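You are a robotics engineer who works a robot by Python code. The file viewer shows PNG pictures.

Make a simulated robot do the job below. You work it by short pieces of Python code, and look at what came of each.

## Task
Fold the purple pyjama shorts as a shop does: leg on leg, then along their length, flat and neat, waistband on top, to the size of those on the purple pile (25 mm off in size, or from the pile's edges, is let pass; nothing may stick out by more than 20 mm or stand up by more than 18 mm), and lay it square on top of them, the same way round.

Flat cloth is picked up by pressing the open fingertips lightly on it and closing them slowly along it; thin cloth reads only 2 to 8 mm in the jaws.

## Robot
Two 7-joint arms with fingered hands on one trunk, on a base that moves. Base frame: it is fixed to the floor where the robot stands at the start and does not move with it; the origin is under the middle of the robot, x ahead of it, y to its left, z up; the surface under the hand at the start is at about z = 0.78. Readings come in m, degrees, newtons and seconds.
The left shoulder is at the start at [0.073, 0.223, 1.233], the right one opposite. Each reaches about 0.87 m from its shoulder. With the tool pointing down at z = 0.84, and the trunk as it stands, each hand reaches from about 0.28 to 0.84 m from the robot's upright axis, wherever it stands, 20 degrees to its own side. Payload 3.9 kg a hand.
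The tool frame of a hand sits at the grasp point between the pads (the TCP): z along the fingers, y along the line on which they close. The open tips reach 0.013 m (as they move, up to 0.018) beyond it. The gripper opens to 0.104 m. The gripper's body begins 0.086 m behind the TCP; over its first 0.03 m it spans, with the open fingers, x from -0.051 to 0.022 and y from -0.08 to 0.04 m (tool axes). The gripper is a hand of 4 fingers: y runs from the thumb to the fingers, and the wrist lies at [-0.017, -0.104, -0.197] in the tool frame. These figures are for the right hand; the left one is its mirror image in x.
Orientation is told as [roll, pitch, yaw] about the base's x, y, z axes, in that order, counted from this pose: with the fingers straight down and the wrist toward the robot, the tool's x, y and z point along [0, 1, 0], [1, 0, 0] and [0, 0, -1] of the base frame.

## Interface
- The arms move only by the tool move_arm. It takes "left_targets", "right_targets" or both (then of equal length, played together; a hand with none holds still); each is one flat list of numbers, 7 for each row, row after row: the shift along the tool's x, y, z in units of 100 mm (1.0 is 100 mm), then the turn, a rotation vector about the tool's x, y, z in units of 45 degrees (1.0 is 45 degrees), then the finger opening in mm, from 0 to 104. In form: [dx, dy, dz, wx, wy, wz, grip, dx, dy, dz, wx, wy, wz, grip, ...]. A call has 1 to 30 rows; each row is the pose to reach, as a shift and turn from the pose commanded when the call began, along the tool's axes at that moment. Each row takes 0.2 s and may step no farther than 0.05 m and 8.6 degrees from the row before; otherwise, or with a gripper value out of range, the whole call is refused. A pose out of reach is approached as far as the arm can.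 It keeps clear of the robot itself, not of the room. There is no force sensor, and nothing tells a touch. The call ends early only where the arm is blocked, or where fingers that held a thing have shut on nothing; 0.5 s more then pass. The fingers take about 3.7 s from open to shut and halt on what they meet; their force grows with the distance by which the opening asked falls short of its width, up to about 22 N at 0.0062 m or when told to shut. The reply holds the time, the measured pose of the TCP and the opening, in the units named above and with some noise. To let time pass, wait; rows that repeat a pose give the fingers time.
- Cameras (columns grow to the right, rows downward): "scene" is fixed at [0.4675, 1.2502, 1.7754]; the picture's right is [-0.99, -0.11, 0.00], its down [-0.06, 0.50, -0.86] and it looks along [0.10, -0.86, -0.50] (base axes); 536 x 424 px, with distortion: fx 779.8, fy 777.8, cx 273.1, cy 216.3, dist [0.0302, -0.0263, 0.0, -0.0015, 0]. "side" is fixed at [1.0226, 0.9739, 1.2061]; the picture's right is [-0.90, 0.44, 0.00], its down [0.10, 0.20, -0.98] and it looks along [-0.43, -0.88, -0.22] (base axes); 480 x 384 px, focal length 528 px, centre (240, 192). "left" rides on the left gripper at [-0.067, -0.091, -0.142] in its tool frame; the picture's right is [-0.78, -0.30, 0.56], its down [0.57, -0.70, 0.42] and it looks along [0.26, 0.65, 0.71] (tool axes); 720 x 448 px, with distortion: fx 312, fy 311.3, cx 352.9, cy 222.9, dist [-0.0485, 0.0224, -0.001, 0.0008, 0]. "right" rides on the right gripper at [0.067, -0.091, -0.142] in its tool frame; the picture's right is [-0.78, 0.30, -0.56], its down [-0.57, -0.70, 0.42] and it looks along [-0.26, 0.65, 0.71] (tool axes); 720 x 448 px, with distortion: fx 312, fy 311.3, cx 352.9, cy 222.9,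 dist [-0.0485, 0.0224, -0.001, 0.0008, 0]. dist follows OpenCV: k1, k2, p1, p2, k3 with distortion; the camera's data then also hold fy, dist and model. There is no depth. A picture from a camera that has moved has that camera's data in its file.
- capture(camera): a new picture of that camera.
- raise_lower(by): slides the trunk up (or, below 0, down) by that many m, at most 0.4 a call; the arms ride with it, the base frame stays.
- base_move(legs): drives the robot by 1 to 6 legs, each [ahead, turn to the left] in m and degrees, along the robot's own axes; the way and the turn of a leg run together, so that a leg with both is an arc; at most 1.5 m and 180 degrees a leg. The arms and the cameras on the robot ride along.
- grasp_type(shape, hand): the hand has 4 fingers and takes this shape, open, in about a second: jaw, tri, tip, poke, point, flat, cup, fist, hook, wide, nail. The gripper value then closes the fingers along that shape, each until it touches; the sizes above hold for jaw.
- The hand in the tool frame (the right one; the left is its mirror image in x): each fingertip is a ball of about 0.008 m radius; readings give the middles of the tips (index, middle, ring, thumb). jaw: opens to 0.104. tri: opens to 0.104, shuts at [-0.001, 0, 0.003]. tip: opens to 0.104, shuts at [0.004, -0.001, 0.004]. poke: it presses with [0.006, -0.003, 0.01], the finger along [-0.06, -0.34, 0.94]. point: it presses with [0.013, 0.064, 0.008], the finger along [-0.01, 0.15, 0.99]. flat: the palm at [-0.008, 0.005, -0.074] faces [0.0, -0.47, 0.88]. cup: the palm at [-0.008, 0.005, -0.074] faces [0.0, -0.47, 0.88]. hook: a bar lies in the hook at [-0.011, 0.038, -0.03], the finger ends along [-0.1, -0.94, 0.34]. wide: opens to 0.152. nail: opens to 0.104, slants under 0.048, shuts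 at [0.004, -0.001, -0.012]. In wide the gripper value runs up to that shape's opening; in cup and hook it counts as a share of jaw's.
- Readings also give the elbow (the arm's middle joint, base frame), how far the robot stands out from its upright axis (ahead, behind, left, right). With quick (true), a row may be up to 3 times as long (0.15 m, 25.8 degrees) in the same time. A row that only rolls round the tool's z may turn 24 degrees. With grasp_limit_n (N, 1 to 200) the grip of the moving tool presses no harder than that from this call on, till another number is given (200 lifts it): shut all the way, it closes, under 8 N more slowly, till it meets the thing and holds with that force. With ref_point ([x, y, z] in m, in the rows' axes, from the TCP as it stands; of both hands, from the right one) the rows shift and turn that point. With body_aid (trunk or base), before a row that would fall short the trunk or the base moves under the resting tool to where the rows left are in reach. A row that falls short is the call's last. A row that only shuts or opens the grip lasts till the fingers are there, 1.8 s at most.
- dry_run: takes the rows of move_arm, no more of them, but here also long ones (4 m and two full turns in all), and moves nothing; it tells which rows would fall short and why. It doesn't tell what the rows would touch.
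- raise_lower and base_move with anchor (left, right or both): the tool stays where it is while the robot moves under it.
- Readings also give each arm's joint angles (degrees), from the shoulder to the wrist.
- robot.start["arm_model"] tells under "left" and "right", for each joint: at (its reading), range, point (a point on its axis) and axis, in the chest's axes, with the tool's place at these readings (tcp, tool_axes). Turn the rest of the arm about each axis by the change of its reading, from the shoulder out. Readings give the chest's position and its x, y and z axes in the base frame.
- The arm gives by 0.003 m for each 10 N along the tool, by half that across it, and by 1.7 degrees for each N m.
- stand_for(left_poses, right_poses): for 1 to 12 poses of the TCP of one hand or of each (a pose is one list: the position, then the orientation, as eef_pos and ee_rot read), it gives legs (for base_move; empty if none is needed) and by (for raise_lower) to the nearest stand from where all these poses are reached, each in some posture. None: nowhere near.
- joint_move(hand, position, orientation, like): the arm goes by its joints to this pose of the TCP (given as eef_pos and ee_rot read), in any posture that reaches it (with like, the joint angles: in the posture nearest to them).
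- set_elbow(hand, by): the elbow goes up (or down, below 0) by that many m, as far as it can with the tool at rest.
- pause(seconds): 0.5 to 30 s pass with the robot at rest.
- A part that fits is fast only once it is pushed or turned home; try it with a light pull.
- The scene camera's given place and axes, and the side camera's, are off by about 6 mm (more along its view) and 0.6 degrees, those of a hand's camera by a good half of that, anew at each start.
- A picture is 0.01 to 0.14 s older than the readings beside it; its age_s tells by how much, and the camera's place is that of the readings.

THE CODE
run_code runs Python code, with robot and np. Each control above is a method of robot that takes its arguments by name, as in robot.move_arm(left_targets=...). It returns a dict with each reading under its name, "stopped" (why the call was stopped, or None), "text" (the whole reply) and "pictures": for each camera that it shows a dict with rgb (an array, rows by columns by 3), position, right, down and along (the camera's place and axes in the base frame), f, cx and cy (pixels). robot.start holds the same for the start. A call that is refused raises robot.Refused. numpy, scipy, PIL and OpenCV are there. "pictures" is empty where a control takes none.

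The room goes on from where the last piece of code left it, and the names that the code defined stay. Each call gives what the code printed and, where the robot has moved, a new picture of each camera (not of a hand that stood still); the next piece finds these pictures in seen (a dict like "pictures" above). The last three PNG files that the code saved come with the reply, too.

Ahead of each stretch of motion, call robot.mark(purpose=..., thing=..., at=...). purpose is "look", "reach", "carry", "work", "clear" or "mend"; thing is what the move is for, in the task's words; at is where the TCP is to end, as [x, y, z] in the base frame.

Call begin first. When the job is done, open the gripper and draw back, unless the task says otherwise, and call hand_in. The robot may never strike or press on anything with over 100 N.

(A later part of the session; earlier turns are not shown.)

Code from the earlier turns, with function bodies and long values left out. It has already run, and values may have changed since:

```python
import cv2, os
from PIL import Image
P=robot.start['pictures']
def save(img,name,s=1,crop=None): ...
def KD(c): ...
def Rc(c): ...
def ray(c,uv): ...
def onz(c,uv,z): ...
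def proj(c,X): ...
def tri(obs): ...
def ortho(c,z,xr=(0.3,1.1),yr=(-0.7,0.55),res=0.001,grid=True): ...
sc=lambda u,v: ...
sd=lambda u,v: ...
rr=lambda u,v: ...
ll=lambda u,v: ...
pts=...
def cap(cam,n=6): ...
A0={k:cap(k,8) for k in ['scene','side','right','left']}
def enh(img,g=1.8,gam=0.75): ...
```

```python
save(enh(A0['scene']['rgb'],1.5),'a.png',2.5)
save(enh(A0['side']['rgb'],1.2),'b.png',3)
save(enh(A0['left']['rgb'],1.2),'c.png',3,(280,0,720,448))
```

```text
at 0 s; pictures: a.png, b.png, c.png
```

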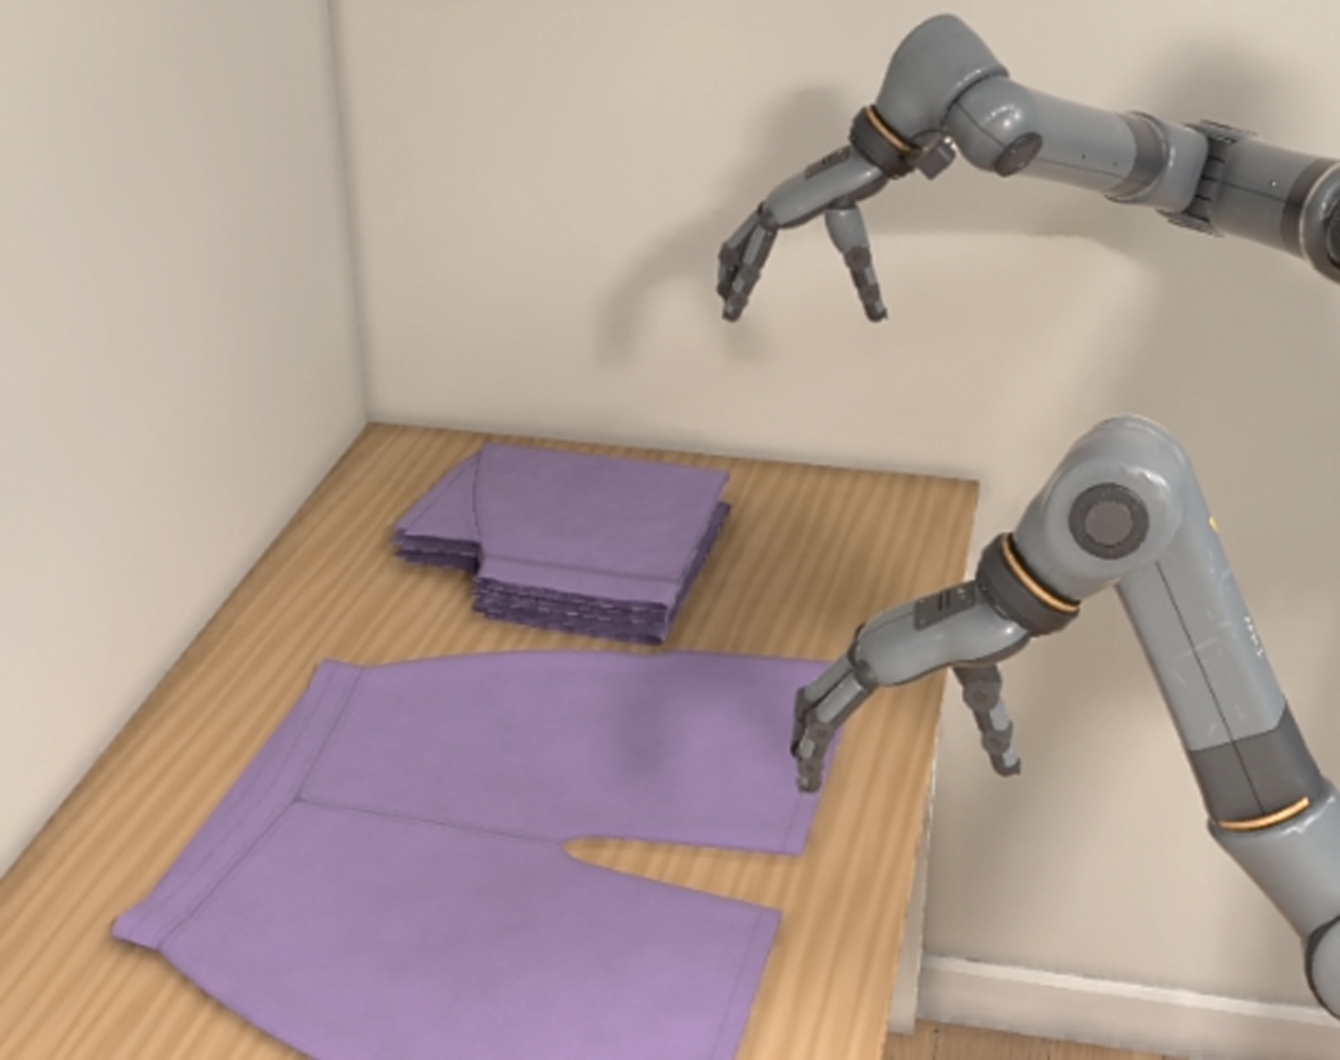

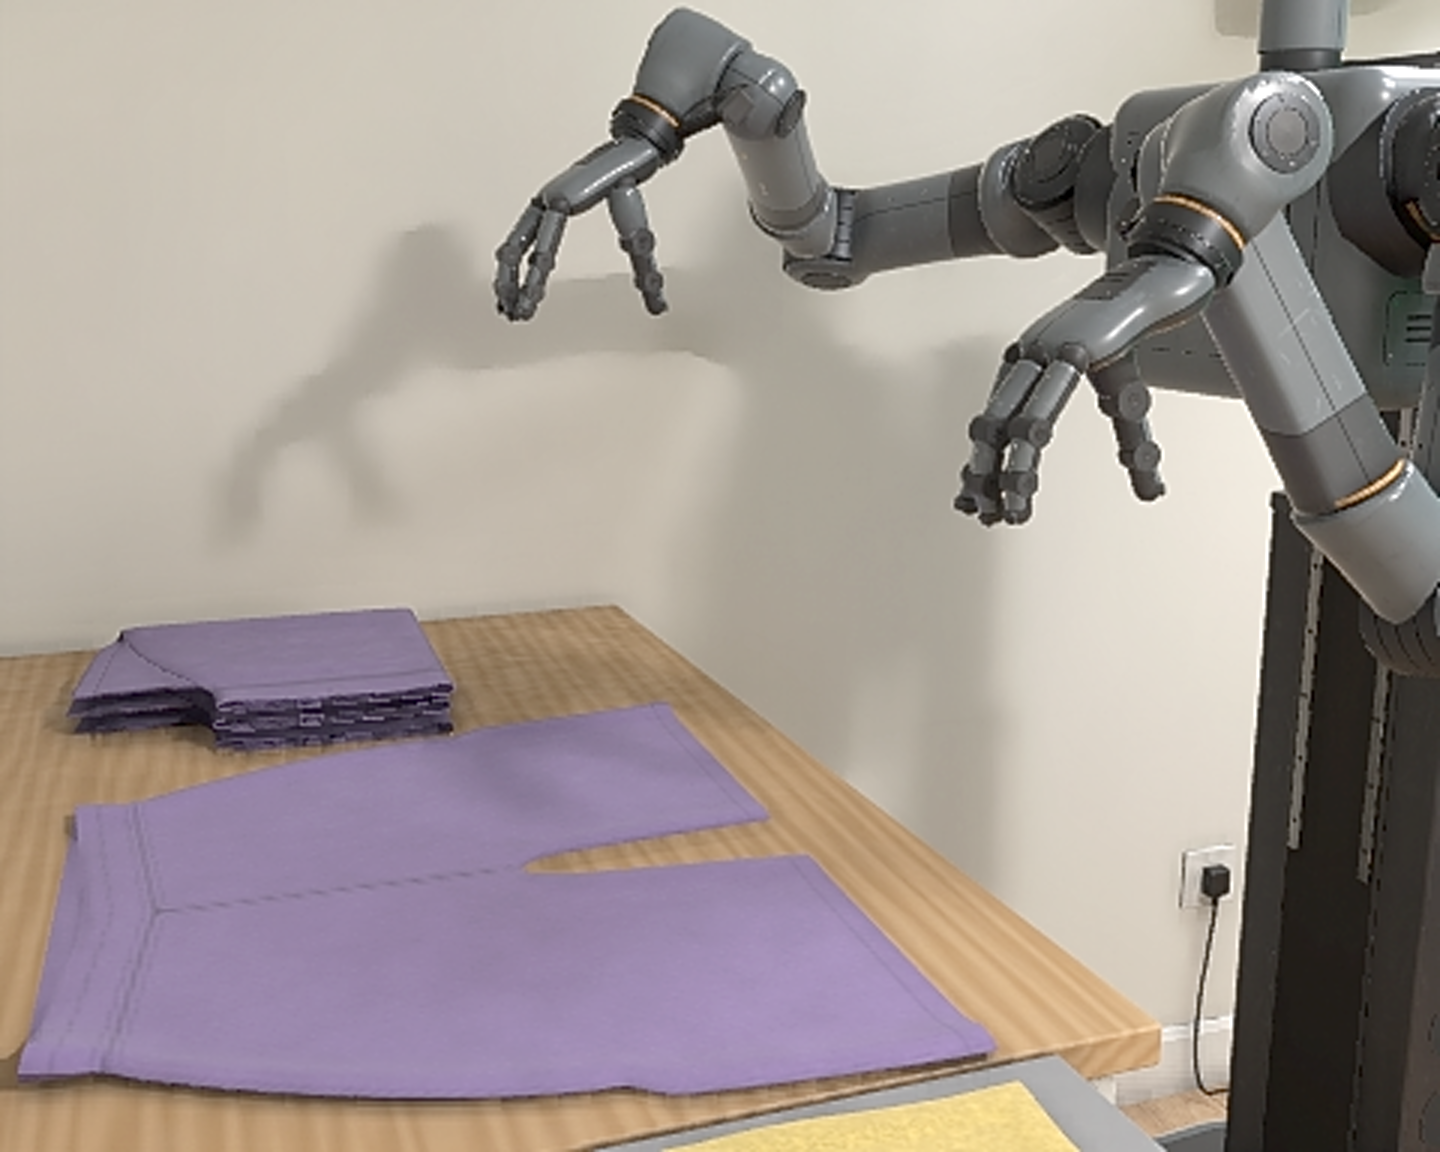

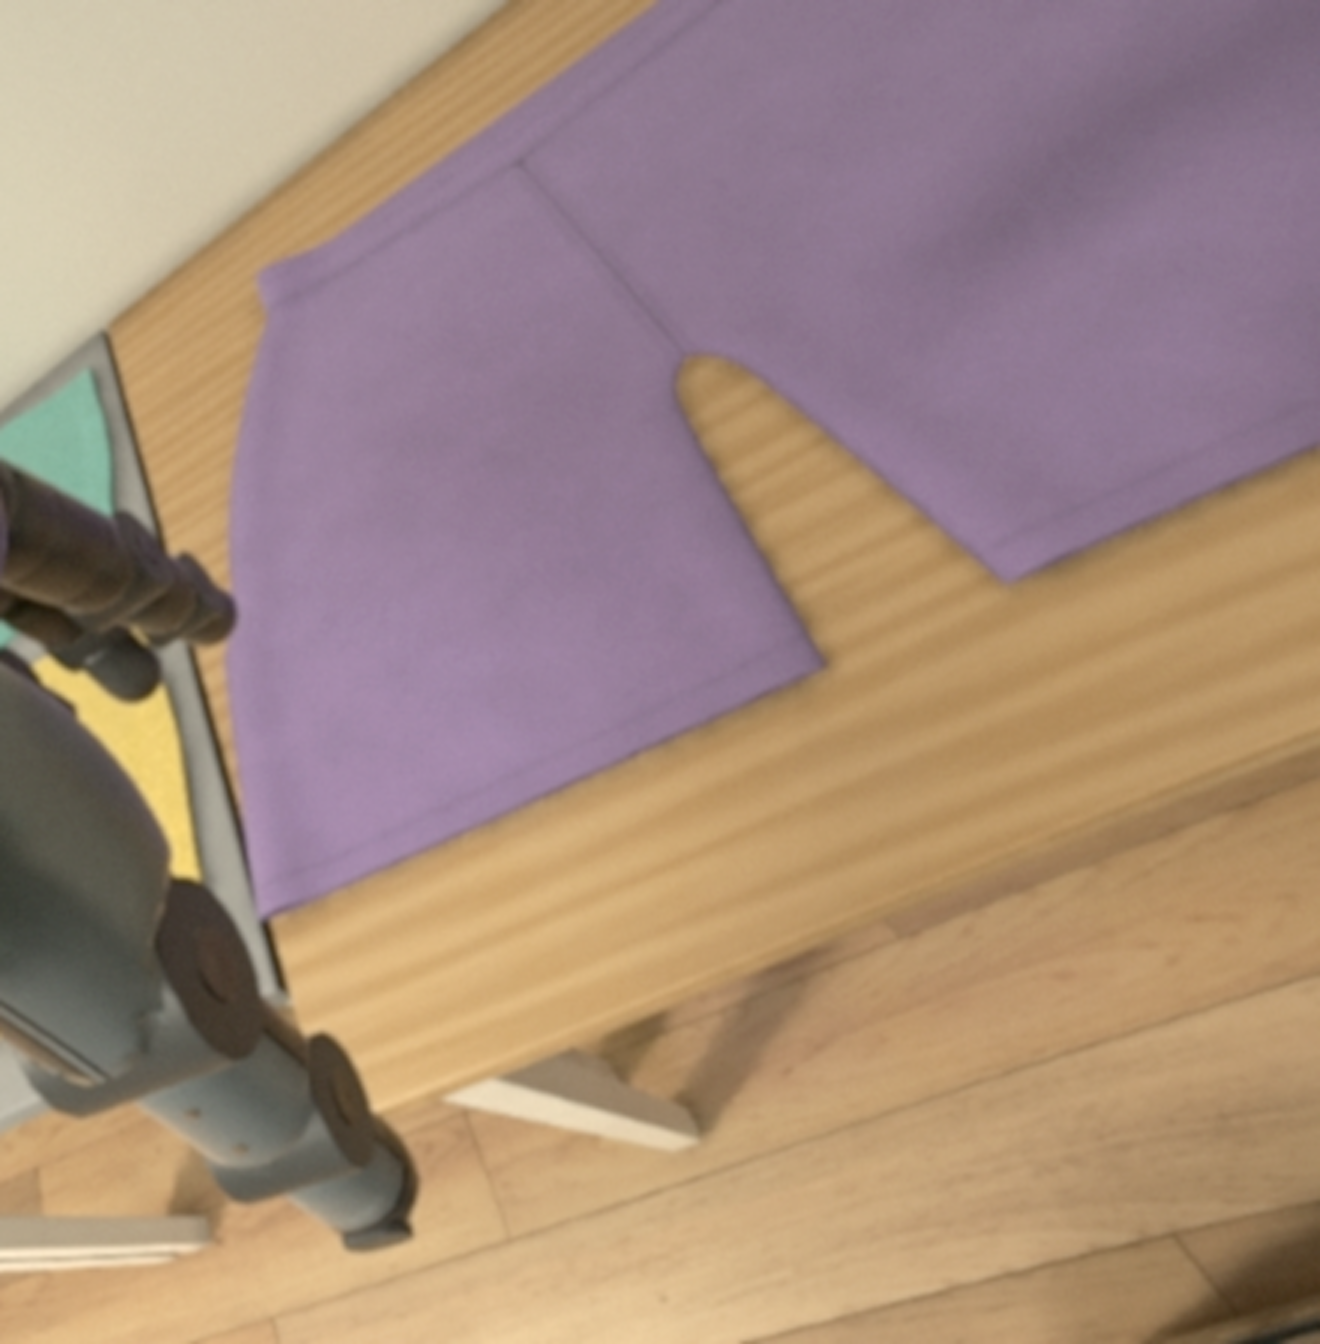

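```python
from scipy.spatial.transform import Rotation as Rot
from scipy.optimize import least_squares
R0=np.array([[0,1,0],[1,0,0],[0,0,-1.]]).T
def Rof(rpy): return Rot.from_euler('xyz',rpy,degrees=True).as_matrix()@R0
def rpyof(R): return Rot.from_matrix(R@R0.T).as_euler('xyz',degrees=True)
def tips(s,h): return np.array(s[h+'_eef_pos'])+np.array(s[h+'_fingertips'])@Rof(s[h+'_ee_rot']).T
S=robot.start
def px(s,x0=0,y0=0): return lambda u,v:((u+.5)/s-.5+x0,(v+.5)/s-.5+y0)
c3=px(3,0,150);s3=px(3,0,180);r25=px(2.5);l3=px(3,280,0);c25=px(2.5);sf3=px(3);c8=px(8,145,165);s8=px(8,10,190);r6=px(6,250,190)
OB={'crotch':dict(scene=c3(675,567),side=s3(524,326),right=r25(269,403),left=l3(686,356)),
'seamtop':dict(scene=c3(358,511),side=s3(158,372),right=r25(533,262),left=l3(520,162)),
'wR':dict(scene=c3(385,342),side=s3(78,266),right=r25(759,396)),
'wL':dict(scene=c3(135,665),side=s3(20,535),right=r25(404,55),left=l3(257,275)),
'hRi':dict(scene=c3(962,575),side=s3(769,279),left=l3(1010,582)),
'hLi':dict(scene=c3(937,645),side=s3(808,316),left=l3(828,662)),
'hRo':dict(side=s3(665,163),right=r25(457,1009)),
'hLo':dict(side=s3(996,511),left=l3(260,920)),
'pileWn':dict(scene=c8(985,612),side=s8(1125,303),right=r6(143,592)),
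'pileWf':dict(scene=c8(368,524),side=s8(503,352),right=r6(484,158)),
'pileWn0':dict(scene=c8(962,740),side=s8(1126,432),right=r6(78,592)),
'pileFn':dict(scene=c8(1172,192),side=s8(1015,103),right=r6(868,1146)),
'pileFf':dict(scene=c8(392,98),side=s8(246,162)),
'pileH':dict(scene=c8(106,368),side=s8(113,343)),
'tabR':dict(scene=c25(979,481),side=sf3(618,605)),
'Lth':dict(scene=c25(1005,762),side=sf3(1149,487)),
'Rth':dict(scene=c25(876,311),side=sf3(655,302)),
'Lring':dict(scene=c25(809,780),side=sf3(1018,510)),
'Rind':dict(scene=c25(731,310),side=sf3(523,309)),
}
KN={'Lth':tips(S,'left')[3],'Rth':tips(S,'right')[3],'Lring':tips(S,'left')[2],'Rind':tips(S,'right')[0]}
cams=['scene','side','right','left']
def adj(c,p):
    c=dict(c);R=Rc(c);c['position']=np.array(c['position'])+R.T@p[:3]
    R2=Rot.from_rotvec(p[3:]).as_matrix()@R
    c['right'],c['down'],c['along']=R2;return c
names=list(OB)
X0=np.array([tri([(A0[k],uv) for k,uv in OB[n].items()])[0] for n in names])
def res(v):
    r=[];C={}
    for i,k in enumerate(cams):
        p=v[6*i:6*i+6];C[k]=adj(A0[k],p)
        s=np.array([.005,.005,.009,.008,.008,.008]) if i<2 else np.array([.004,.004,.005,.006,.006,.006])
        r+=list(p/s)
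    X=v[24:].reshape(-1,3)
    for n,x in zip(names,X):
        for k,uv in OB[n].items(): r+=list((proj(C[k],x)[0]-uv)/(0.8 if n[0]!='p' else 1.2))
        if n in KN: r+=list((x-KN[n])/0.003)
    z=[X[names.index(n)][2] for n in ['crotch','seamtop','hRi','hLi']]
    r+=list((np.array(z)-np.mean(z))/0.001)
    r.append((X[names.index('tabR')][2]+0.003-np.mean(z))/0.002)
    return np.array(r)
o=least_squares(res,np.r_[np.zeros(24),X0.ravel()],loss='soft_l1')
CP={k:o.x[6*i:6*i+6] for i,k in enumerate(cams)}
for k in cams: print(k,CP[k][:3],np.degrees(CP[k][3:]))
PT=dict(zip(names,o.x[24:].reshape(-1,3)))
for n in names: print(n,PT[n],KN.get(n,''),[np.round(proj(adj(A0[k],CP[k]),PT[n])[0]-uv,1).tolist() for k,uv in OB[n].items()])
fix=lambda c,k:adj(c,CP[k])
Image.fromarray(ortho(fix(A0['scene'],'scene'),0.82,(0.55,1.0),(-0.65,-0.2),0.0005)).save('a.png')
Image.fromarray(ortho(fix(A0['right'],'right'),0.82,(0.55,1.0),(-0.65,-0.2),0.0005)).save('b.png')
```

```text
scene [-0.0002 -0.0043  0.0022] [-0.4595  0.1952  0.1594]
side [-0.0016 -0.0034  0.0012] [0.0026 0.3034 0.0931]
right [-0.0011 -0.0002 -0.0013] [0.3501 0.1131 0.5539]
left [0.0001 0.003  0.0041] [ 0.2853 -0.0308 -0.0502]
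crotch [0.7098 0.019  0.7817]  [[0.1, -1.1], [-0.2, 1.2], [-0.3, -0.5], [0.5, -0.0]]
seamtop [ 0.9388 -0.012   0.7824]  [[-0.3, -0.0], [0.5, 0.8], [0.2, 0.5], [-0.2, -0.1]]
wR [ 0.9721 -0.2169  0.7879]  [[2.0, -0.5], [-0.5, 0.5], [-0.1, -0.3]]
wL [1.0267 0.1708 0.792 ]  [[-0.3, 0.3], [-0.3, -1.6], [-0.2, 0.6], [-0.1, 0.5]]
hRi [0.5177 0.0099 0.7818]  [[-0.3, 0.4], [0.5, -0.1], [0.1, -0.2]]
hLi [0.5279 0.0782 0.7814]  [[0.5, -0.8], [-1.6, -0.4], [-0.3, 0.5]]
hRo [ 0.4794 -0.2691  0.7863]  [[-0.4, -0.0], [-0.1, 0.1]]
hLo [0.5654 0.3573 0.784 ]  [[0.3, 0.1], [0.1, -0.3]]
pileWn [ 0.6618 -0.2943  0.8216]  [[-0.2, 0.6], [1.5, -0.1], [0.6, -0.2]]
pileWf [ 0.8519 -0.3238  0.8223]  [[-0.5, 0.0], [0.6, 0.1], [0.2, 0.0]]
pileWn0 [ 0.6683 -0.2859  0.7825]  [[-0.5, 0.4], [0.4, -0.3], [0.1, 0.1]]
pileFn [ 0.6308 -0.5583  0.8252]  [[0.4, 0.3], [-0.1, -0.1], [0.2, -0.2]]
pileFf [ 0.9007 -0.6005  0.823 ]  [[0.1, 0.1], [-0.1, -0.1]]
pileH [ 0.9581 -0.4298  0.81  ]  [[-0.0, -0.1], [0.0, 0.1]]
tabR [ 0.366  -0.6579  0.7789]  [[0.1, 0.2], [-0.2, -0.2]]
Lth [0.3831 0.2381 1.0516] [0.3829 0.2373 1.0519] [[0.2, 0.1], [-0.2, -0.1]]
Rth [ 0.4848 -0.2671  1.1393] [ 0.4859 -0.2668  1.1387] [[-0.4, -0.1], [0.3, 0.2]]
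Lring [0.5038 0.2726 1.0528] [0.5022 0.2723 1.0538] [[0.1, -0.0], [0.0, -0.1]]
Rind [ 0.6049 -0.257   1.1377] [ 0.6054 -0.2559  1.1374] [[-0.3, 0.2], [0.2, -0.1]]
at 0 s; pictures: a.png, b.png
```

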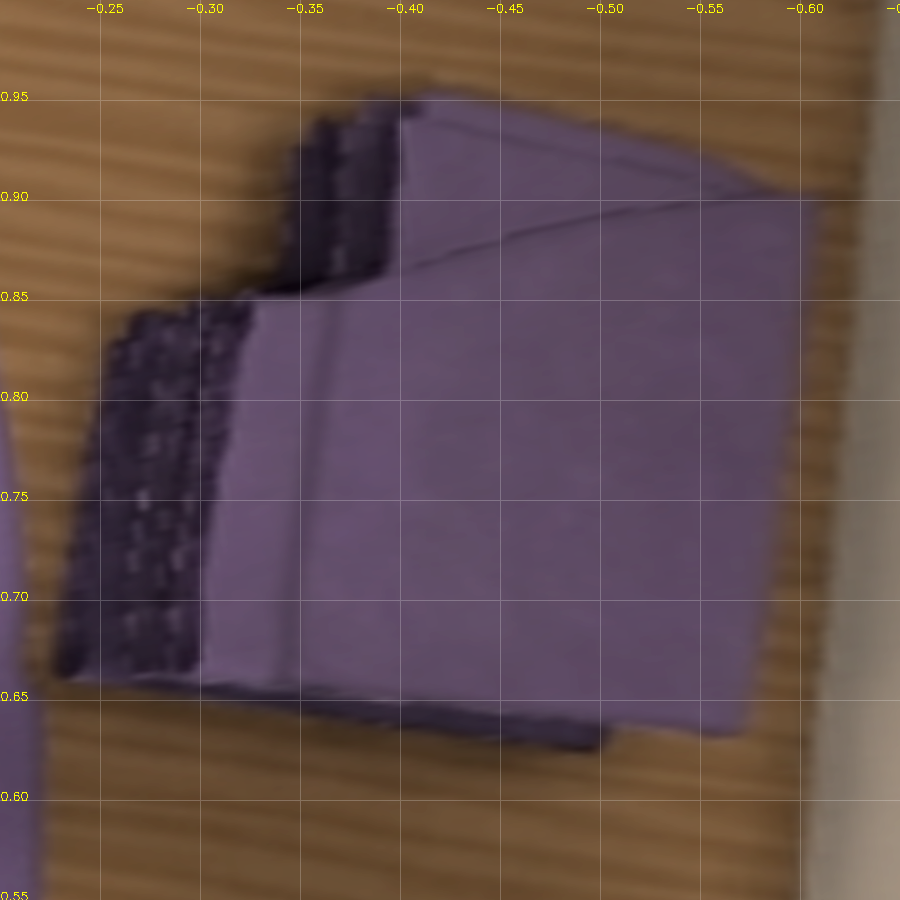

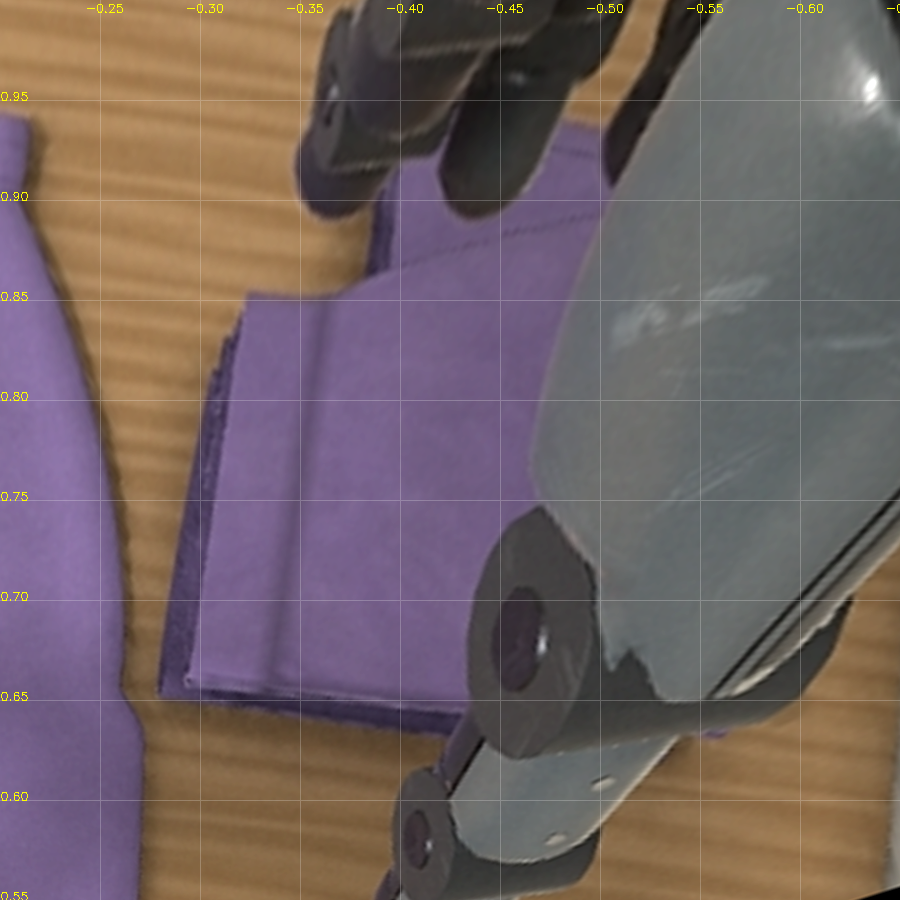

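```python
Cs=fix(A0['side'],'side');Cc=fix(A0['scene'],'scene');Cl=fix(A0['left'],'left');Cr=fix(A0['right'],'right')
def ony(c,uv,y):
    o,d=ray(c,uv);return o+d*(y-o[1])/d[1]
for n,uv in dict(colbot=sf3(1228,1140),coltop=sf3(1272,495),chestbot=sf3(1140,385),chesttop=sf3(1115,110),chestb2=sf3(1240,400),col2=sf3(1300,850)).items():
    print(n,[ony(Cs,uv,y) for y in (-0.15,-0.1,0,0.1)])
print('tab near L',onz(Cs,sf3(1160,1027),0.779),onz(Cl,l3(1320,725),0.779),onz(Cl,l3(380,1112),0.779),'far L',onz(Cl,l3(108,331),0.779),'far R',onz(Cc,c25(370,422),0.779))
print('leg foot',onz(Cl,l3(690,1148),0.),onz(Cc,c25(914,1033),0.),onz(Cs,sf3(1190,1135),0.),onz(Cs,sf3(1190,1135),0.3))
print('neighbour corner',tri([(Cs,sf3(1055,1058)),(Cl,l3(285,998))]))
AM=S['arm_model']
def fk(h,q,allp=False):
    m=AM[h];R=np.eye(3);t=np.zeros(3);pts=[];ax=[]
    for i in range(7):
        p=np.array(m['point'][i]);a=np.array(m['axis'][i]);a=a/np.linalg.norm(a)
        pts.append(R@p+t);ax.append(R@a)
        Ri=Rot.from_rotvec(a*np.radians(q[i]-m['at'][i])).as_matrix()
        t=R@(p-Ri@p)+t;R=R@Ri
    T=R@np.array(m['tcp'])+t;Rt=R@np.array(m['tool_axes']).T
    return (T,Rt,np.array(pts),np.array(ax)) if allp else (T,Rt)
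for h in ['left','right']:
    q=np.array(AM[h]['at']);q[3]=2;T,Rt,pp,ax=fk(h,q,True);print(h,np.linalg.norm(pp[5]-pp[1]))
    T,Rt,pp,ax=fk(h,AM[h]['at'],True);print(Rt.T@(pp[5]-T),Rt.T@ax[6])
Image.fromarray(ortho(Cl,0.782,(0.4,1.15),(-0.3,0.6),0.00075)).save('a.png')
Image.fromarray(ortho(Cr,0.783,(0.4,1.15),(-0.45,0.35),0.00075)).save('b.png')
```

```text
colbot [array([-0.1181, -0.15  ,  0.2539]), array([-0.0672, -0.1   ,  0.2965]), array([0.0346, 0.    , 0.3817]), array([0.1363, 0.1   , 0.4668])]
coltop [array([-0.1086, -0.15  ,  0.9489]), array([-0.0581, -0.1   ,  0.9605]), array([0.0428, 0.    , 0.9837]), array([0.1437, 0.1   , 1.0069])]
chestbot [array([ 0.0612, -0.15  ,  1.0621]), array([ 0.1041, -0.1   ,  1.0687]), array([0.1898, 0.    , 1.0818]), array([0.2756, 0.1   , 1.0949])]
chesttop [array([ 0.1061, -0.15  ,  1.299 ]), array([ 0.147, -0.1  ,  1.295]), array([0.2287, 0.    , 1.2869]), array([0.3105, 0.1   , 1.2789])]
chestb2 [array([-0.0591, -0.15  ,  1.0428]), array([-0.0108, -0.1   ,  1.0502]), array([0.0857, 0.    , 1.065 ]), array([0.1822, 0.1   , 1.0799])]
col2 [array([-0.1862, -0.15  ,  0.5703]), array([-0.1322, -0.1   ,  0.5988]), array([-0.0244,  0.    ,  0.6558]), array([0.0834, 0.1   , 0.7127])]
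tab near L [0.465  0.3676 0.779 ] [ 0.4275 -0.0122  0.779 ] [0.4577 0.3372 0.779 ] far L [1.143  0.3035 0.779 ] far R [ 1.063  -0.7226  0.779 ]
leg foot [0.4813 0.3332 0.    ] [ 0.3907 -0.6216 -0.    ] [-0.3837 -0.4795  0.    ] [-0.0346 -0.1195  0.3   ]
neighbour corner (array([0.5287, 0.3627, 0.7734]), [0.0023, 0.0023])
left 0.633973173392239
[ 0.0168 -0.1045 -0.1965] [ 0.     -0.6018 -0.7986]
right 0.6347966078241757
[-0.0167 -0.1044 -0.1966] [-0.      0.6019  0.7986]
at 0 s; pictures: a.png, b.png
```

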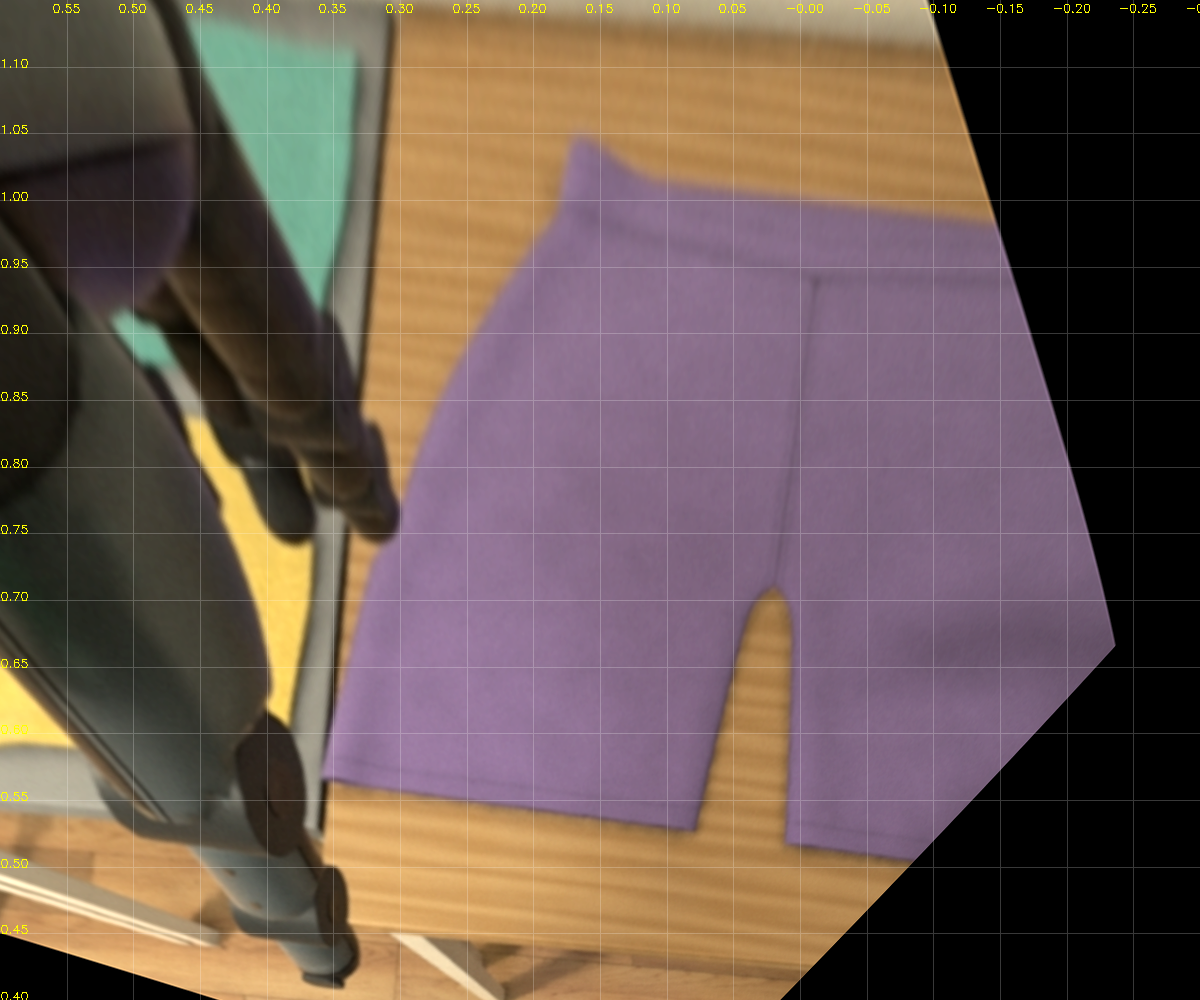

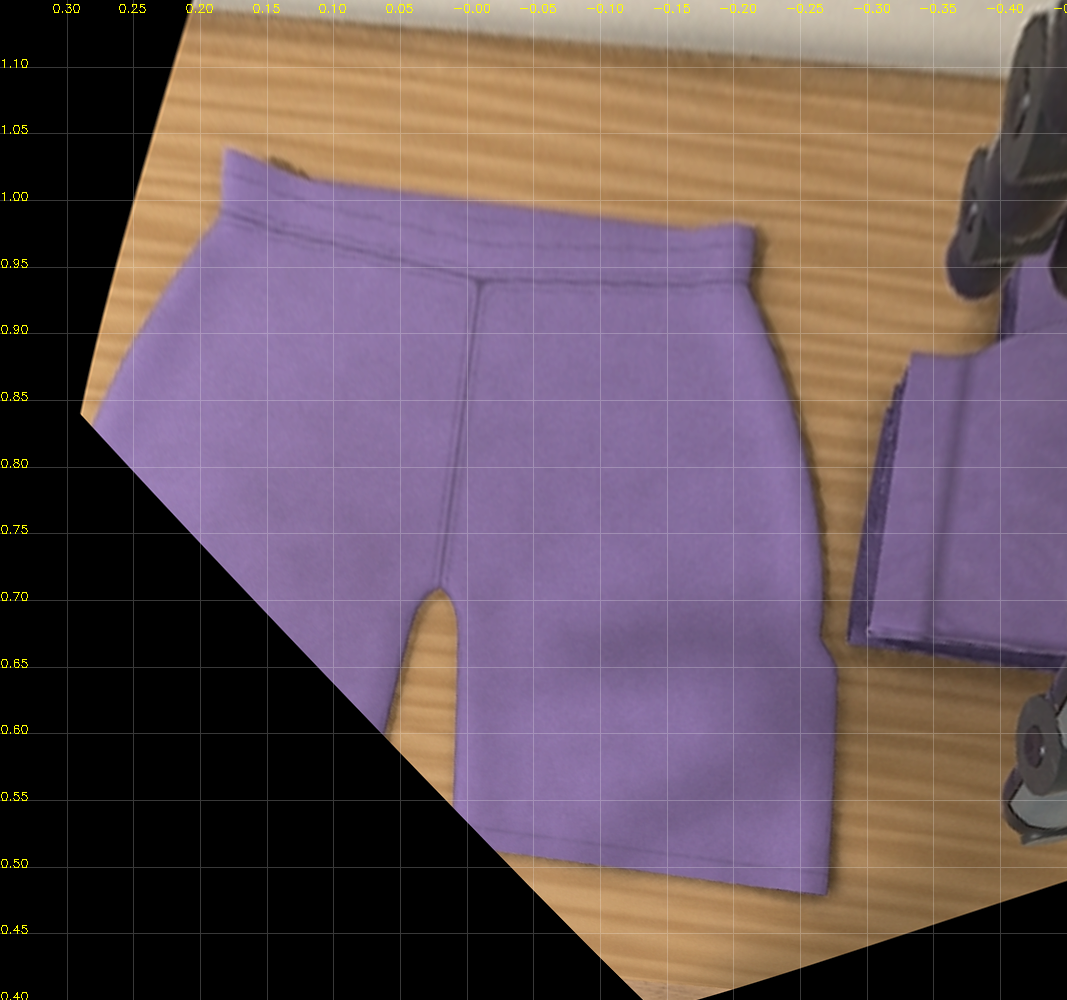

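```python
import time
O=np.array([0.5228,0.044,0]);ea=np.array([0.991,-0.1335,0]);ea/=np.linalg.norm(ea);eb=np.array([-ea[1],ea[0],0]);ez=np.array([0,0,1.])
YA=np.degrees(np.arctan2(ea[1],ea[0]));ZT=0.779
def W(a,b,z): return O+a*ea+b*eb+z*ez
def AB(p): p=np.array(p)-O;return np.array([p@ea,p@eb,p[2]])
def rv(ax,deg):
    t=np.radians(deg);x,y,z=ax;K=np.array([[0,-z,y],[z,0,-x],[-y,x,0]]);return np.eye(3)+np.sin(t)*K+(1-np.cos(t))*K@K
def ori(yaw,phi=0,psi=0):
    # yaw from the shorts' axis; phi: fingers lean toward +a; psi: fingers lean toward -b
    return rv(ea,-psi)@rv(eb,-phi)@rv(ez,yaw+YA)@R0
print(ori(90,20,0)[:,2],ori(90,0,20)[:,2])
for h in AM:
    m=AM[h];m['P']=np.array(m['point']);m['A']=np.array(m['axis']);m['A']/=np.linalg.norm(m['A'],axis=1)[:,None];m['T']=np.array(m['tcp']);u,s_,vt=np.linalg.svd(np.array(m['tool_axes']).T);m['Rt']=u@vt;m['L']=np.array(m['range'])
def fk(h,q,st):
    m=AM[h];R=rv(ez,st[2]);t=np.array([st[0],st[1],st[3]]);pts=[]
    for i in range(7):
        p=m['P'][i];pts.append(R@p+t)
        Ri=rv(m['A'][i],q[i]-m['at'][i]);t=R@(p-Ri@p)+t;R=R@Ri
    return R@m['T']+t,R@m['Rt'],np.array(pts)
def balls(h,T,Rt,pp):
    sg=1 if h=='right' else -1
    B=[(pp[1]+(pp[3]-pp[1])*f,.05) for f in (.45,.72,1)]+[(pp[3]+(pp[5]-pp[3])*f,.045) for f in (.2,.4,.6,.8)]+[(pp[5],.06),(pp[6],.05)]
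    B+=[(T+Rt@np.array([-.015*sg,-.03,-.115]),.04),(T+Rt@np.array([.067*sg,-.091,-.142]),.025),(T+Rt@np.array([-.012*sg,.02,-.07]),.04)]
    return np.array([b[0] for b in B]),np.array([b[1] for b in B])
def clear(h,T,Rt,pp,st):
    C,r=balls(h,T,Rt,pp)
    L=(C-np.array([st[0],st[1],st[3]]))@rv(ez,st[2])
    d=np.linalg.norm(np.maximum(np.abs(L-[-.02,0,-.045])-[.125,.15,.125],0),axis=1)-r
    dt=np.hypot(np.maximum(0.427+0.095*C[:,1]-C[:,0],0),np.maximum(C[:,2]-ZT,0))-r
    dw=C[:,1]-(-0.625-0.093*C[:,0])-r
    return C,r,d,dt,dw
def rerr(Ra,Rb):
    M=Ra@Rb.T;return Rot.from_matrix(M).as_rotvec()
def frame_res(qs,tg,st):
    r=[];BB=[]
    for h,q in zip(['left','right'],qs):
        T,Rt,pp=fk(h,q,st);p,R=tg[h];L=AM[h]['L']
        r+=[(T-p)*300,rerr(Rt,R)*60,np.maximum(L[:,0]+[8,8,8,25,8,8,8]-q,0)*.2,np.maximum(q-L[:,1]+8,0)*.2]
        C,rad,d,dt,dw=clear(h,T,Rt,pp,st);BB.append((C,rad))
        r+=[np.maximum(.02-d,0)*100,np.maximum(.03-dt[:9],0)*100,np.maximum(.04-dw,0)*100]
    D=np.linalg.norm(BB[0][0][:,None]-BB[1][0][None],axis=2)-BB[0][1][:,None]-BB[1][1][None]
    r.append(np.maximum(.035-D.min(1),0)*100)
    return np.concatenate(r),D.min()
def fold_t(far,f,phf,phn,psi):
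    near='left' if far=='right' else 'right';yw={'left':-90,'right':90};th=np.pi*f
    return {far:(W(.445,-.183*np.cos(th),.795+.15*np.sin(th)),ori(yw[far],phf,psi*f)),near:(W(.03,-.3*np.cos(th),.795+.23*np.sin(th)),ori(yw[near],phn,psi*f))}
def solve(far,two,seed):
    rg=np.random.default_rng(seed)
    q0=np.array([50,50,-10,80,50,-60,30.])
    def un(v):
        st=[v[0],v[1],v[2]*100,v[3]];st2=[v[0],v[1],v[4]*100 if two else v[2]*100,v[3]]
        return [(0,st),(.5,st),(.5,st2),(1,st2)] if two else [(0,st),(.5,st),(1,st)]
    n=4 if two else 3
    def res(v):
        Q=v[7:].reshape(n,2,7)*100;r=[]
        for (f,st),q in zip(un(v),Q): r.append(frame_res(q,fold_t(far,f,v[5]*100,v[6]*100,25),st)[0])
        r.append([v[5]*4,v[6]*4,max(v[0]-(0.25+0.095*v[1]),0)*100,max(1.04-v[3],0)*100,(v[4]-v[2])*.5])
        r.append((np.diff(Q,axis=0)*.003).ravel())
        return np.concatenate(r)
    qq=np.tile((q0+rg.normal(0,15,(2,7)))/100,(n,1,1))
    o=least_squares(res,np.r_[.22,0,0,1.12,0,.1,0,qq.ravel()],max_nfev=40)
    v=o.x;print(far,two,'cost %.2f'%o.cost,v[:7])
    for (f,st),q in zip(un(v),v[7:].reshape(n,2,7)*100):
        r,D=frame_res(q,fold_t(far,f,v[5]*100,v[6]*100,25),st);print('  ',f,q.round().astype(int).tolist(),'%.2f %.3f'%(r@r,D))
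t=time.time()
for far in ['right','left']:
    for two in [0,1]: solve(far,two,0)
print(time.time()-t)
```

```text
[ 0.339  -0.0457 -0.9397] [-0.0457 -0.339  -0.9397]
right 0 cost 0.18 [ 0.2432 -0.074   0.3887  1.076   0.3572  0.0419  0.0048]
   0 [[62, -15, -80, 102, 67, -68, -14], [-9, 62, 22, 97, 90, -77, -51]] 0.01 0.035
   0.5 [[75, 35, -42, 117, 126, -79, -38], [40, 59, -5, 89, 73, -99, -26]] 0.00 0.178
   1 [[74, 40, -76, 56, 148, -99, -108], [77, 29, -63, 27, 83, -74, -35]] 0.00 0.307
right 1 cost 18.93 [ 0.2474 -0.0798  0.3175  1.3094  0.3742  0.4239  0.6237]
   0 [[-21, 2, -79, 73, -42, 0, -52], [-7, 54, -29, 83, 17, -3, -21]] 3.51 0.222
   0.5 [[51, 69, -83, 142, 157, 4, -162], [13, 33, -19, 98, 16, -57, -41]] 4.87 0.228
   0.5 [[62, 63, -93, 141, 138, 8, -141], [6, 35, -12, 102, 17, -57, -41]] 5.43 0.231
   1 [[40, 27, -59, 24, 158, -86, 177], [60, 16, -108, 26, 55, -26, -2]] 12.71 0.304
left 0 cost 1.53 [ 0.2609  0.1009 -0.2069  1.0387 -0.1878  0.3913 -0.0304]
   0 [[47, -15, -3, 69, 8, -63, -68], [37, 104, -43, 132, 134, -63, -73]] 0.00 0.227
   0.5 [[53, -15, 27, 98, 16, -95, -82], [95, 52, -47, 130, 123, -79, 3]] 0.00 0.095
   1 [[51, -8, 65, 92, 31, -104, -111], [119, -17, -83, 74, 111, -59, 8]] 0.30 0.031
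left 1 cost 0.28 [ 0.2767  0.2771 -0.4772  1.0901 -0.3084  0.1242  0.0033]
   0 [[71, 3, 35, 27, 3, -62, -60], [61, 53, -58, 80, 115, -91, -94]] 0.00 0.299
   0.5 [[58, 0, 45, 86, 13, -105, -67], [99, 51, -62, 120, 128, -77, -39]] 0.00 0.085
   0.5 [[60, 1, 17, 70, 31, -90, -56], [89, 75, -54, 134, 130, -77, -32]] 0.00 0.153
   1 [[26, 38, -2, 81, 88, -66, -68], [116, 3, -96, 108, 99, -44, 10]] 0.00 0.035
12.227787494659424
at 0 s; pictures: none, as the robot has not moved
```

```python
CMD={h:(np.array(S[h+'_eef_pos']),Rof(S[h+'_ee_rot'])) for h in ['left','right']}
def rows(h,poses,base=None):
    p0,Rb=base or CMD[h];out=[]
    for p,R,g in poses:
        out+=list(Rb.T@(np.array(p)-p0)/0.1)+list(Rot.from_matrix(Rb.T@R).as_rotvec()/(np.pi/4))+[float(g)]
    return [float(x) for x in out]
ST=[0.0016,0.0027,0,1.2327]
def asif(pose,st,cur=None):
    cur=cur or ST
    p,R,g=pose;M=rv(ez,cur[2]-st[2])
    return (M@(np.array(p)-[st[0],st[1],st[3]])+[cur[0],cur[1],cur[3]],M@R,g)
def dry(seq,st=None):
    kw={h+'_targets':rows(h,[asif(p,st) if st else p for p in seq[h]]) for h in seq}
    return robot.dry_run(**kw)
def seq1(phf,psi=25):
    s={'left':[],'right':[]}
    s['left']+=[(W(0.0,0.1,.92),ori(-25),70),(W(0.03,-.15,.90),ori(-70),70),(W(.03,-.3,.85),ori(-90),50)]
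    s['right']+=[(W(.38,0,.95),ori(60,phf),70),(W(.43,-.12,.9),ori(80,phf),70),(W(.445,-.183,.85),ori(90,phf),50)]
    for f in np.linspace(0,1,9):
        t=fold_t('right',f,phf,0,psi)
        for h in s: s[h].append((*t[h],0))
    return s
for st,ph in [([.243,-.074,39,1.076],4),([.25,-.03,36,1.08],5),([.25,0,33,1.08],5),([.25,-.05,38,1.10],8)]:
    r=dry(seq1(ph),st);print(st,r['text'])
print(r.keys())
```

```text
[0.243, -0.074, 39, 1.076] left hand would fall short: row 1, 2, 3, 4, 5, 6, 7, 8, 9, 10 (row 1: joint 4, 6 at its end (1 is at the shoulder); short by 0.263 m and 72.0 degrees; another posture of the arm reaches the last pose; with body_aid the robot looks for a place from which the rows are in reach)
left fingertips at the last pose, as now bent (base frame): [[0.484, 0.074, 0.974], [0.499, 0.056, 0.974], [0.516, 0.04, 0.977], [0.571, 0.139, 0.925]]
right fingertips at the last pose, as now bent (base frame): [[0.761, -0.236, 0.924], [0.778, -0.251, 0.924], [0.795, -0.268, 0.929], [0.692, -0.317, 0.976]]
[0.25, -0.03, 36, 1.08] left hand would fall short: row 1, 2, 3, 4, 5, 6, 7, 8, 9, 10, 11 (row 1: joint 4, 6 at its end (1 is at the shoulder); short by 0.285 m and 69.0 degrees; another posture of the arm reaches the last pose; with body_aid the robot looks for a place from which the rows are in reach)
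left fingertips at the last pose, as now bent (base frame): [[0.448, 0.067, 0.97], [0.464, 0.05, 0.97], [0.482, 0.035, 0.973], [0.532, 0.138, 0.921]]
right fingertips at the last pose, as now bent (base frame): [[0.741, -0.227, 0.919], [0.759, -0.242, 0.92], [0.777, -0.257, 0.926], [0.676, -0.312, 0.972]]
[0.25, 0, 33, 1.08] left hand would fall short: row 1, 2, 3, 4, 5, 6, 7, 8, 9, 10, 11 (row 1: joint 4, 6 at its end (1 is at the shoulder); short by 0.298 m and 66.0 degrees; another posture of the arm reaches the last pose; with body_aid the robot looks for a place from which the rows are in reach)
left fingertips at the last pose, as now bent (base frame): [[0.428, 0.065, 0.97], [0.444, 0.049, 0.97], [0.464, 0.035, 0.973], [0.508, 0.14, 0.921]]
right fingertips at the last pose, as now bent (base frame): [[0.736, -0.213, 0.919], [0.754, -0.227, 0.92], [0.773, -0.241, 0.926], [0.675, -0.302, 0.972]]
[0.25, -0.05, 38, 1.1] left hand would fall short: row 1, 2, 3, 4, 5, 6, 7, 8, 9, 10 (row 1: joint 4, 6 at its end (1 is at the shoulder); short by 0.276 m and 71.0 degrees; another posture of the arm reaches the last pose; with body_aid the robot looks for a place from which the rows are in reach)
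left fingertips at the last pose, as now bent (base frame): [[0.462, 0.067, 0.95], [0.477, 0.05, 0.95], [0.495, 0.034, 0.953], [0.548, 0.135, 0.901]]
right fingertips at the last pose, as now bent (base frame): [[0.745, -0.237, 0.899], [0.762, -0.252, 0.9], [0.78, -0.268, 0.907], [0.677, -0.32, 0.952]]
dict_keys(['stopped', 'text', 'left hand would fall short', 'left fingertips at the last pose, as now bent (base frame)', 'right fingertips at the last pose, as now bent (base frame)', 'pictures'])
at 0 s; pictures: scene, side
```

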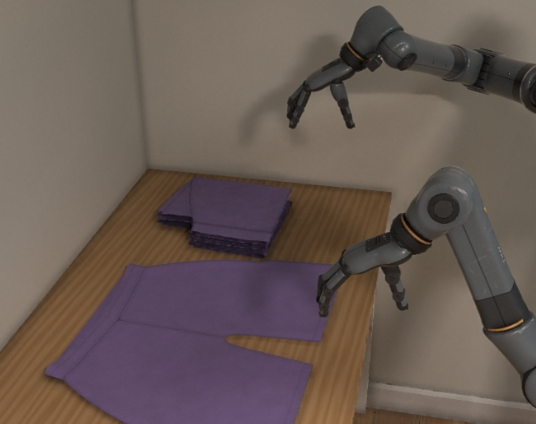

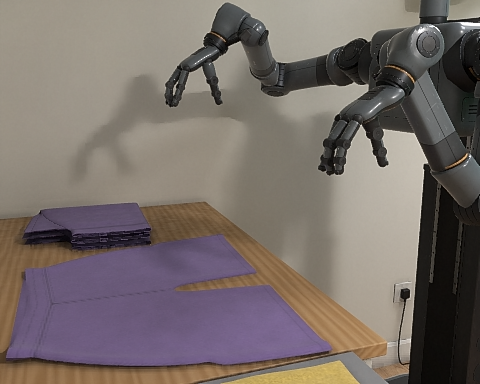

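```python
def rob(st,x,y,z,yaw):
    return (np.array([st[0],st[1],0])+rv(ez,st[2])@np.array([x,y,0])+z*ez, rv(ez,st[2]+yaw)@R0)
def seq1(st,phf,psi=25,phn=0,yl=-90):
    s={'left':[],'right':[]}
    s['left']+=[(*rob(st,.52,.15,.87,-15),70),(*rob(st,.47,-.05,.86,-55),70),(*rob(st,.35,-.2,.86,-90),70),(W(.03,-.3,.85),ori(yl,phn),50)]
    s['right']+=[(*rob(st,.62,-.3,.95,10),70),(*rob(st,.62,-.36,.92,25),70),(W(.44,-.14,.9),ori(80,phf),70),(W(.445,-.183,.85),ori(90,phf),50)]
    for f in np.linspace(0,1,9):
        t=fold_t('right',f,phf,phn,psi)
        t['left']=(t['left'][0],ori(yl+f*2*(-90-yl),phn,psi*f))
        for h in s: s[h].append((*t[h],0))
    return s
def short(r): return [ (k[:5],v) for k,v in r.items() if 'fingertips' not in k and k not in('text','pictures','stopped')]
for st,ph in [([.243,-.074,39,1.076],4),([.25,-.03,33,1.08],5),([.25,0,28,1.08],10),([.25,-.03,25,1.08],15),([.25,0,20,1.08],15),([.25,0,10,1.08],5)]:
    r=dry(seq1(st,ph),st);print(st,ph,short(r))
```

```text
[0.243, -0.074, 39, 1.076] 4 [('left ', "row 4 (row 4: the arm would meet the robot's body; short by 0.015 m and 2.0 degrees; another posture of the arm reaches the last pose; with body_aid the robot looks for a place from which the rows are in reach)")]
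[0.25, -0.03, 33, 1.08] 5 [('left ', "row 4 (row 4: the arm would meet the robot's body; short by 0.018 m and 3.0 degrees; another posture of the arm reaches the last pose; with body_aid the robot looks for a place from which the rows are in reach)")]
[0.25, 0, 28, 1.08] 10 [('left ', "row 4, 5 (row 4: the arm would meet the robot's body; short by 0.012 m and 1.0 degrees; another posture of the arm reaches the last pose; with body_aid the robot looks for a place from which the rows are in reach)")]
[0.25, -0.03, 25, 1.08] 15 [('every', '')]
[0.25, 0, 20, 1.08] 15 [('every', '')]
[0.25, 0, 10, 1.08] 5 [('right', 'row 11, 12, 13 (row 11: the arm is stretched; short by 0.033 m and 1.0 degrees; no clear posture reaches the last pose from here; it does with the base 0.2 m ahead and 0.0 to the left; with body_aid the robot looks for a place from which the rows are in reach)')]
at 0 s; pictures: scene, side
```

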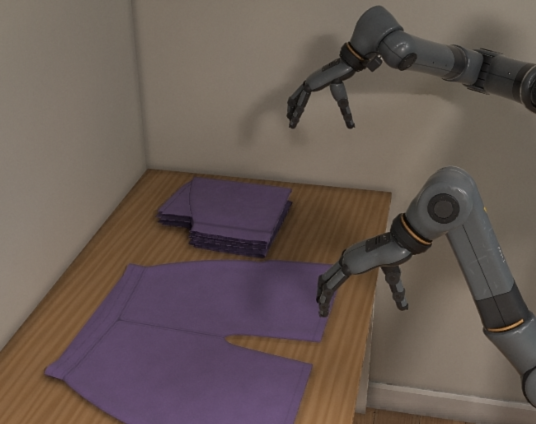

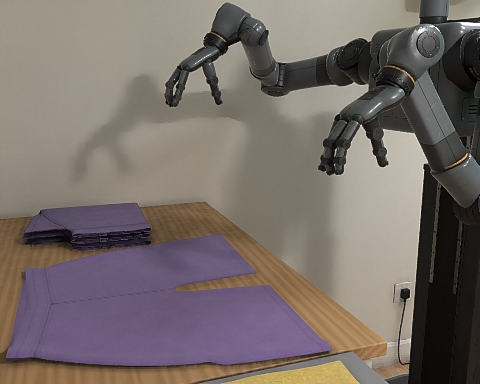

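```python
for h_ in (1.08,1.11):
  for th in (18,22,26):
    for by in (-0.02,0.0):
      out=[]
      for ph in (0,5,10,15):
        st=[.25,by,th,h_]
        r=dry(seq1(st,ph),st);s=short(r)
        out.append('ok' if s[0][0]=='every' else '/'.join(k[0]+v.split('short by ')[1][:5]+v[3:v.index('(')] for k,v in s))
      print(h_,th,by,out)
```

```text
1.08 18 -0.02 ['r0.015 11, 12, 13 ', 'r0.047 12, 13 ', 'r0.019 12, 13 ', 'r0.047 13 ']
1.08 18 0.0 ['r0.062 12, 13 ', 'r0.029 12, 13 ', 'r0.057 13 ', 'r0.017 13 ']
1.08 22 -0.02 ['r0.042 12, 13 ', 'r0.015 12, 13 ', 'r0.04  13 ', 'ok']
1.08 22 0.0 ['r0.025 12, 13 ', 'r0.049 13 ', 'r0.01  13 ', 'ok']
1.08 26 -0.02 ['r0.01  12, 13 ', 'r0.03  13 ', 'ok', 'ok']
1.08 26 0.0 ['l0.008 4, 7 /r0.045 13 ', 'l0.006 4 /r0.006 13 ', 'ok', 'ok']
1.11 18 -0.02 ['r0.012 11, 12, 13 ', 'r0.049 12, 13 ', 'r0.021 12, 13 ', 'r0.054 13 ']
1.11 18 0.0 ['r0.062 12, 13 ', 'r0.03  12, 13 ', 'r0.004 12, 13 ', 'r0.029 13 ']
1.11 22 -0.02 ['r0.044 12, 13 ', 'r0.017 12, 13 ', 'r0.047 13 ', 'r0.015 13 ']
1.11 22 0.0 ['r0.028 12, 13 ', 'r0.058 13 ', 'r0.02  13 ', 'ok']
1.11 26 -0.02 ['r0.014 12, 13 ', 'r0.039 13 ', 'r0.007 13 ', 'ok']
1.11 26 0.0 ['r0.054 13 ', 'r0.016 13 ', 'ok', 'ok']
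at 0 s; pictures: scene, side
```

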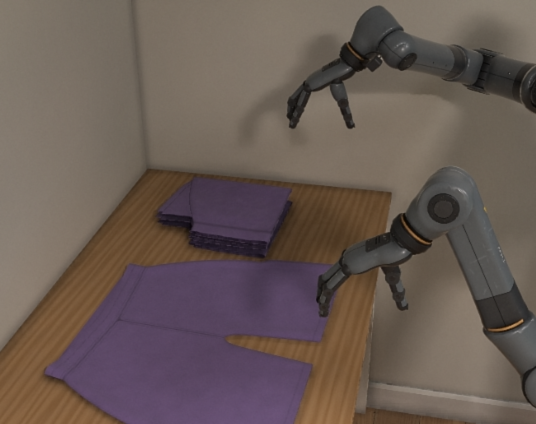

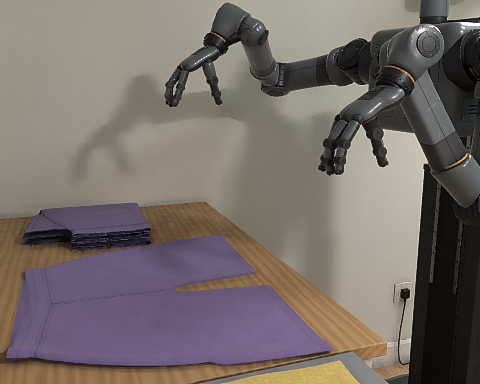

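```python
def upd(r,sync=False):
    global ST,LAST
    LAST=r
    x,y,th=r['robot x, y, heading'];cp=r['chest position'];ca=r['chest axes']
    ST=[cp[0],cp[1],np.degrees(np.arctan2(ca[0][1],ca[0][0])),cp[2]]
    if sync:
        for h in CMD: CMD[h]=(np.array(r[h+'_eef_pos']),Rof(r[h+'_ee_rot']))
def rep(r):
    print('t',r['t'],'stopped',r['stopped'],'ST',np.round(ST,3),r['stands out'])
    for h in CMD:
        p=np.array(r[h+'_eef_pos']);R=Rof(r[h+'_ee_rot'])
        print(h,p,'ab',AB(p),'err mm',((p-CMD[h][0])*1000).round(1),'deg',np.degrees(rerr(R,CMD[h][1])).round(1),'gap',r[h+'_finger_gap'],'elb',r[h+'_elbow'],r[h+'_joint angles'])
    extra=[k for k in r if k not in S and k!='pictures']
    if extra: print({k:r[k] for k in extra})
robot.mark(purpose='reach',thing='right leg of the purple pyjama shorts',at=[0.857,-0.012,1.14])
r=robot.base_move(legs=[[0.25,0],[0,25]]);upd(r,True);rep(r)
```

```text
t 3.5 stopped None ST [ 0.256  0.    24.156  1.233] [0.62, 0.24, 0.33, 0.56]
left [0.5629 0.3986 1.0531] ab [-0.0076  0.3568  1.0531] err mm [0. 0. 0.] deg [0. 0. 0.] gap 0.1037 elb [0.2837, 0.304, 0.9559] [9.5, 9.6, -4.7, 144.4, 5.3, -115.4, 13.8]
right [ 0.8633 -0.0203  1.1399] ab [ 0.346  -0.0183  1.1399] err mm [0. 0. 0.] deg [0. 0. 0.] gap 0.1037 elb [0.631, -0.3649, 1.1868] [32.0, 73.9, -14.0, 128.6, 61.8, -87.1, 49.9]
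at 4 s; pictures: scene, right, left, side
```

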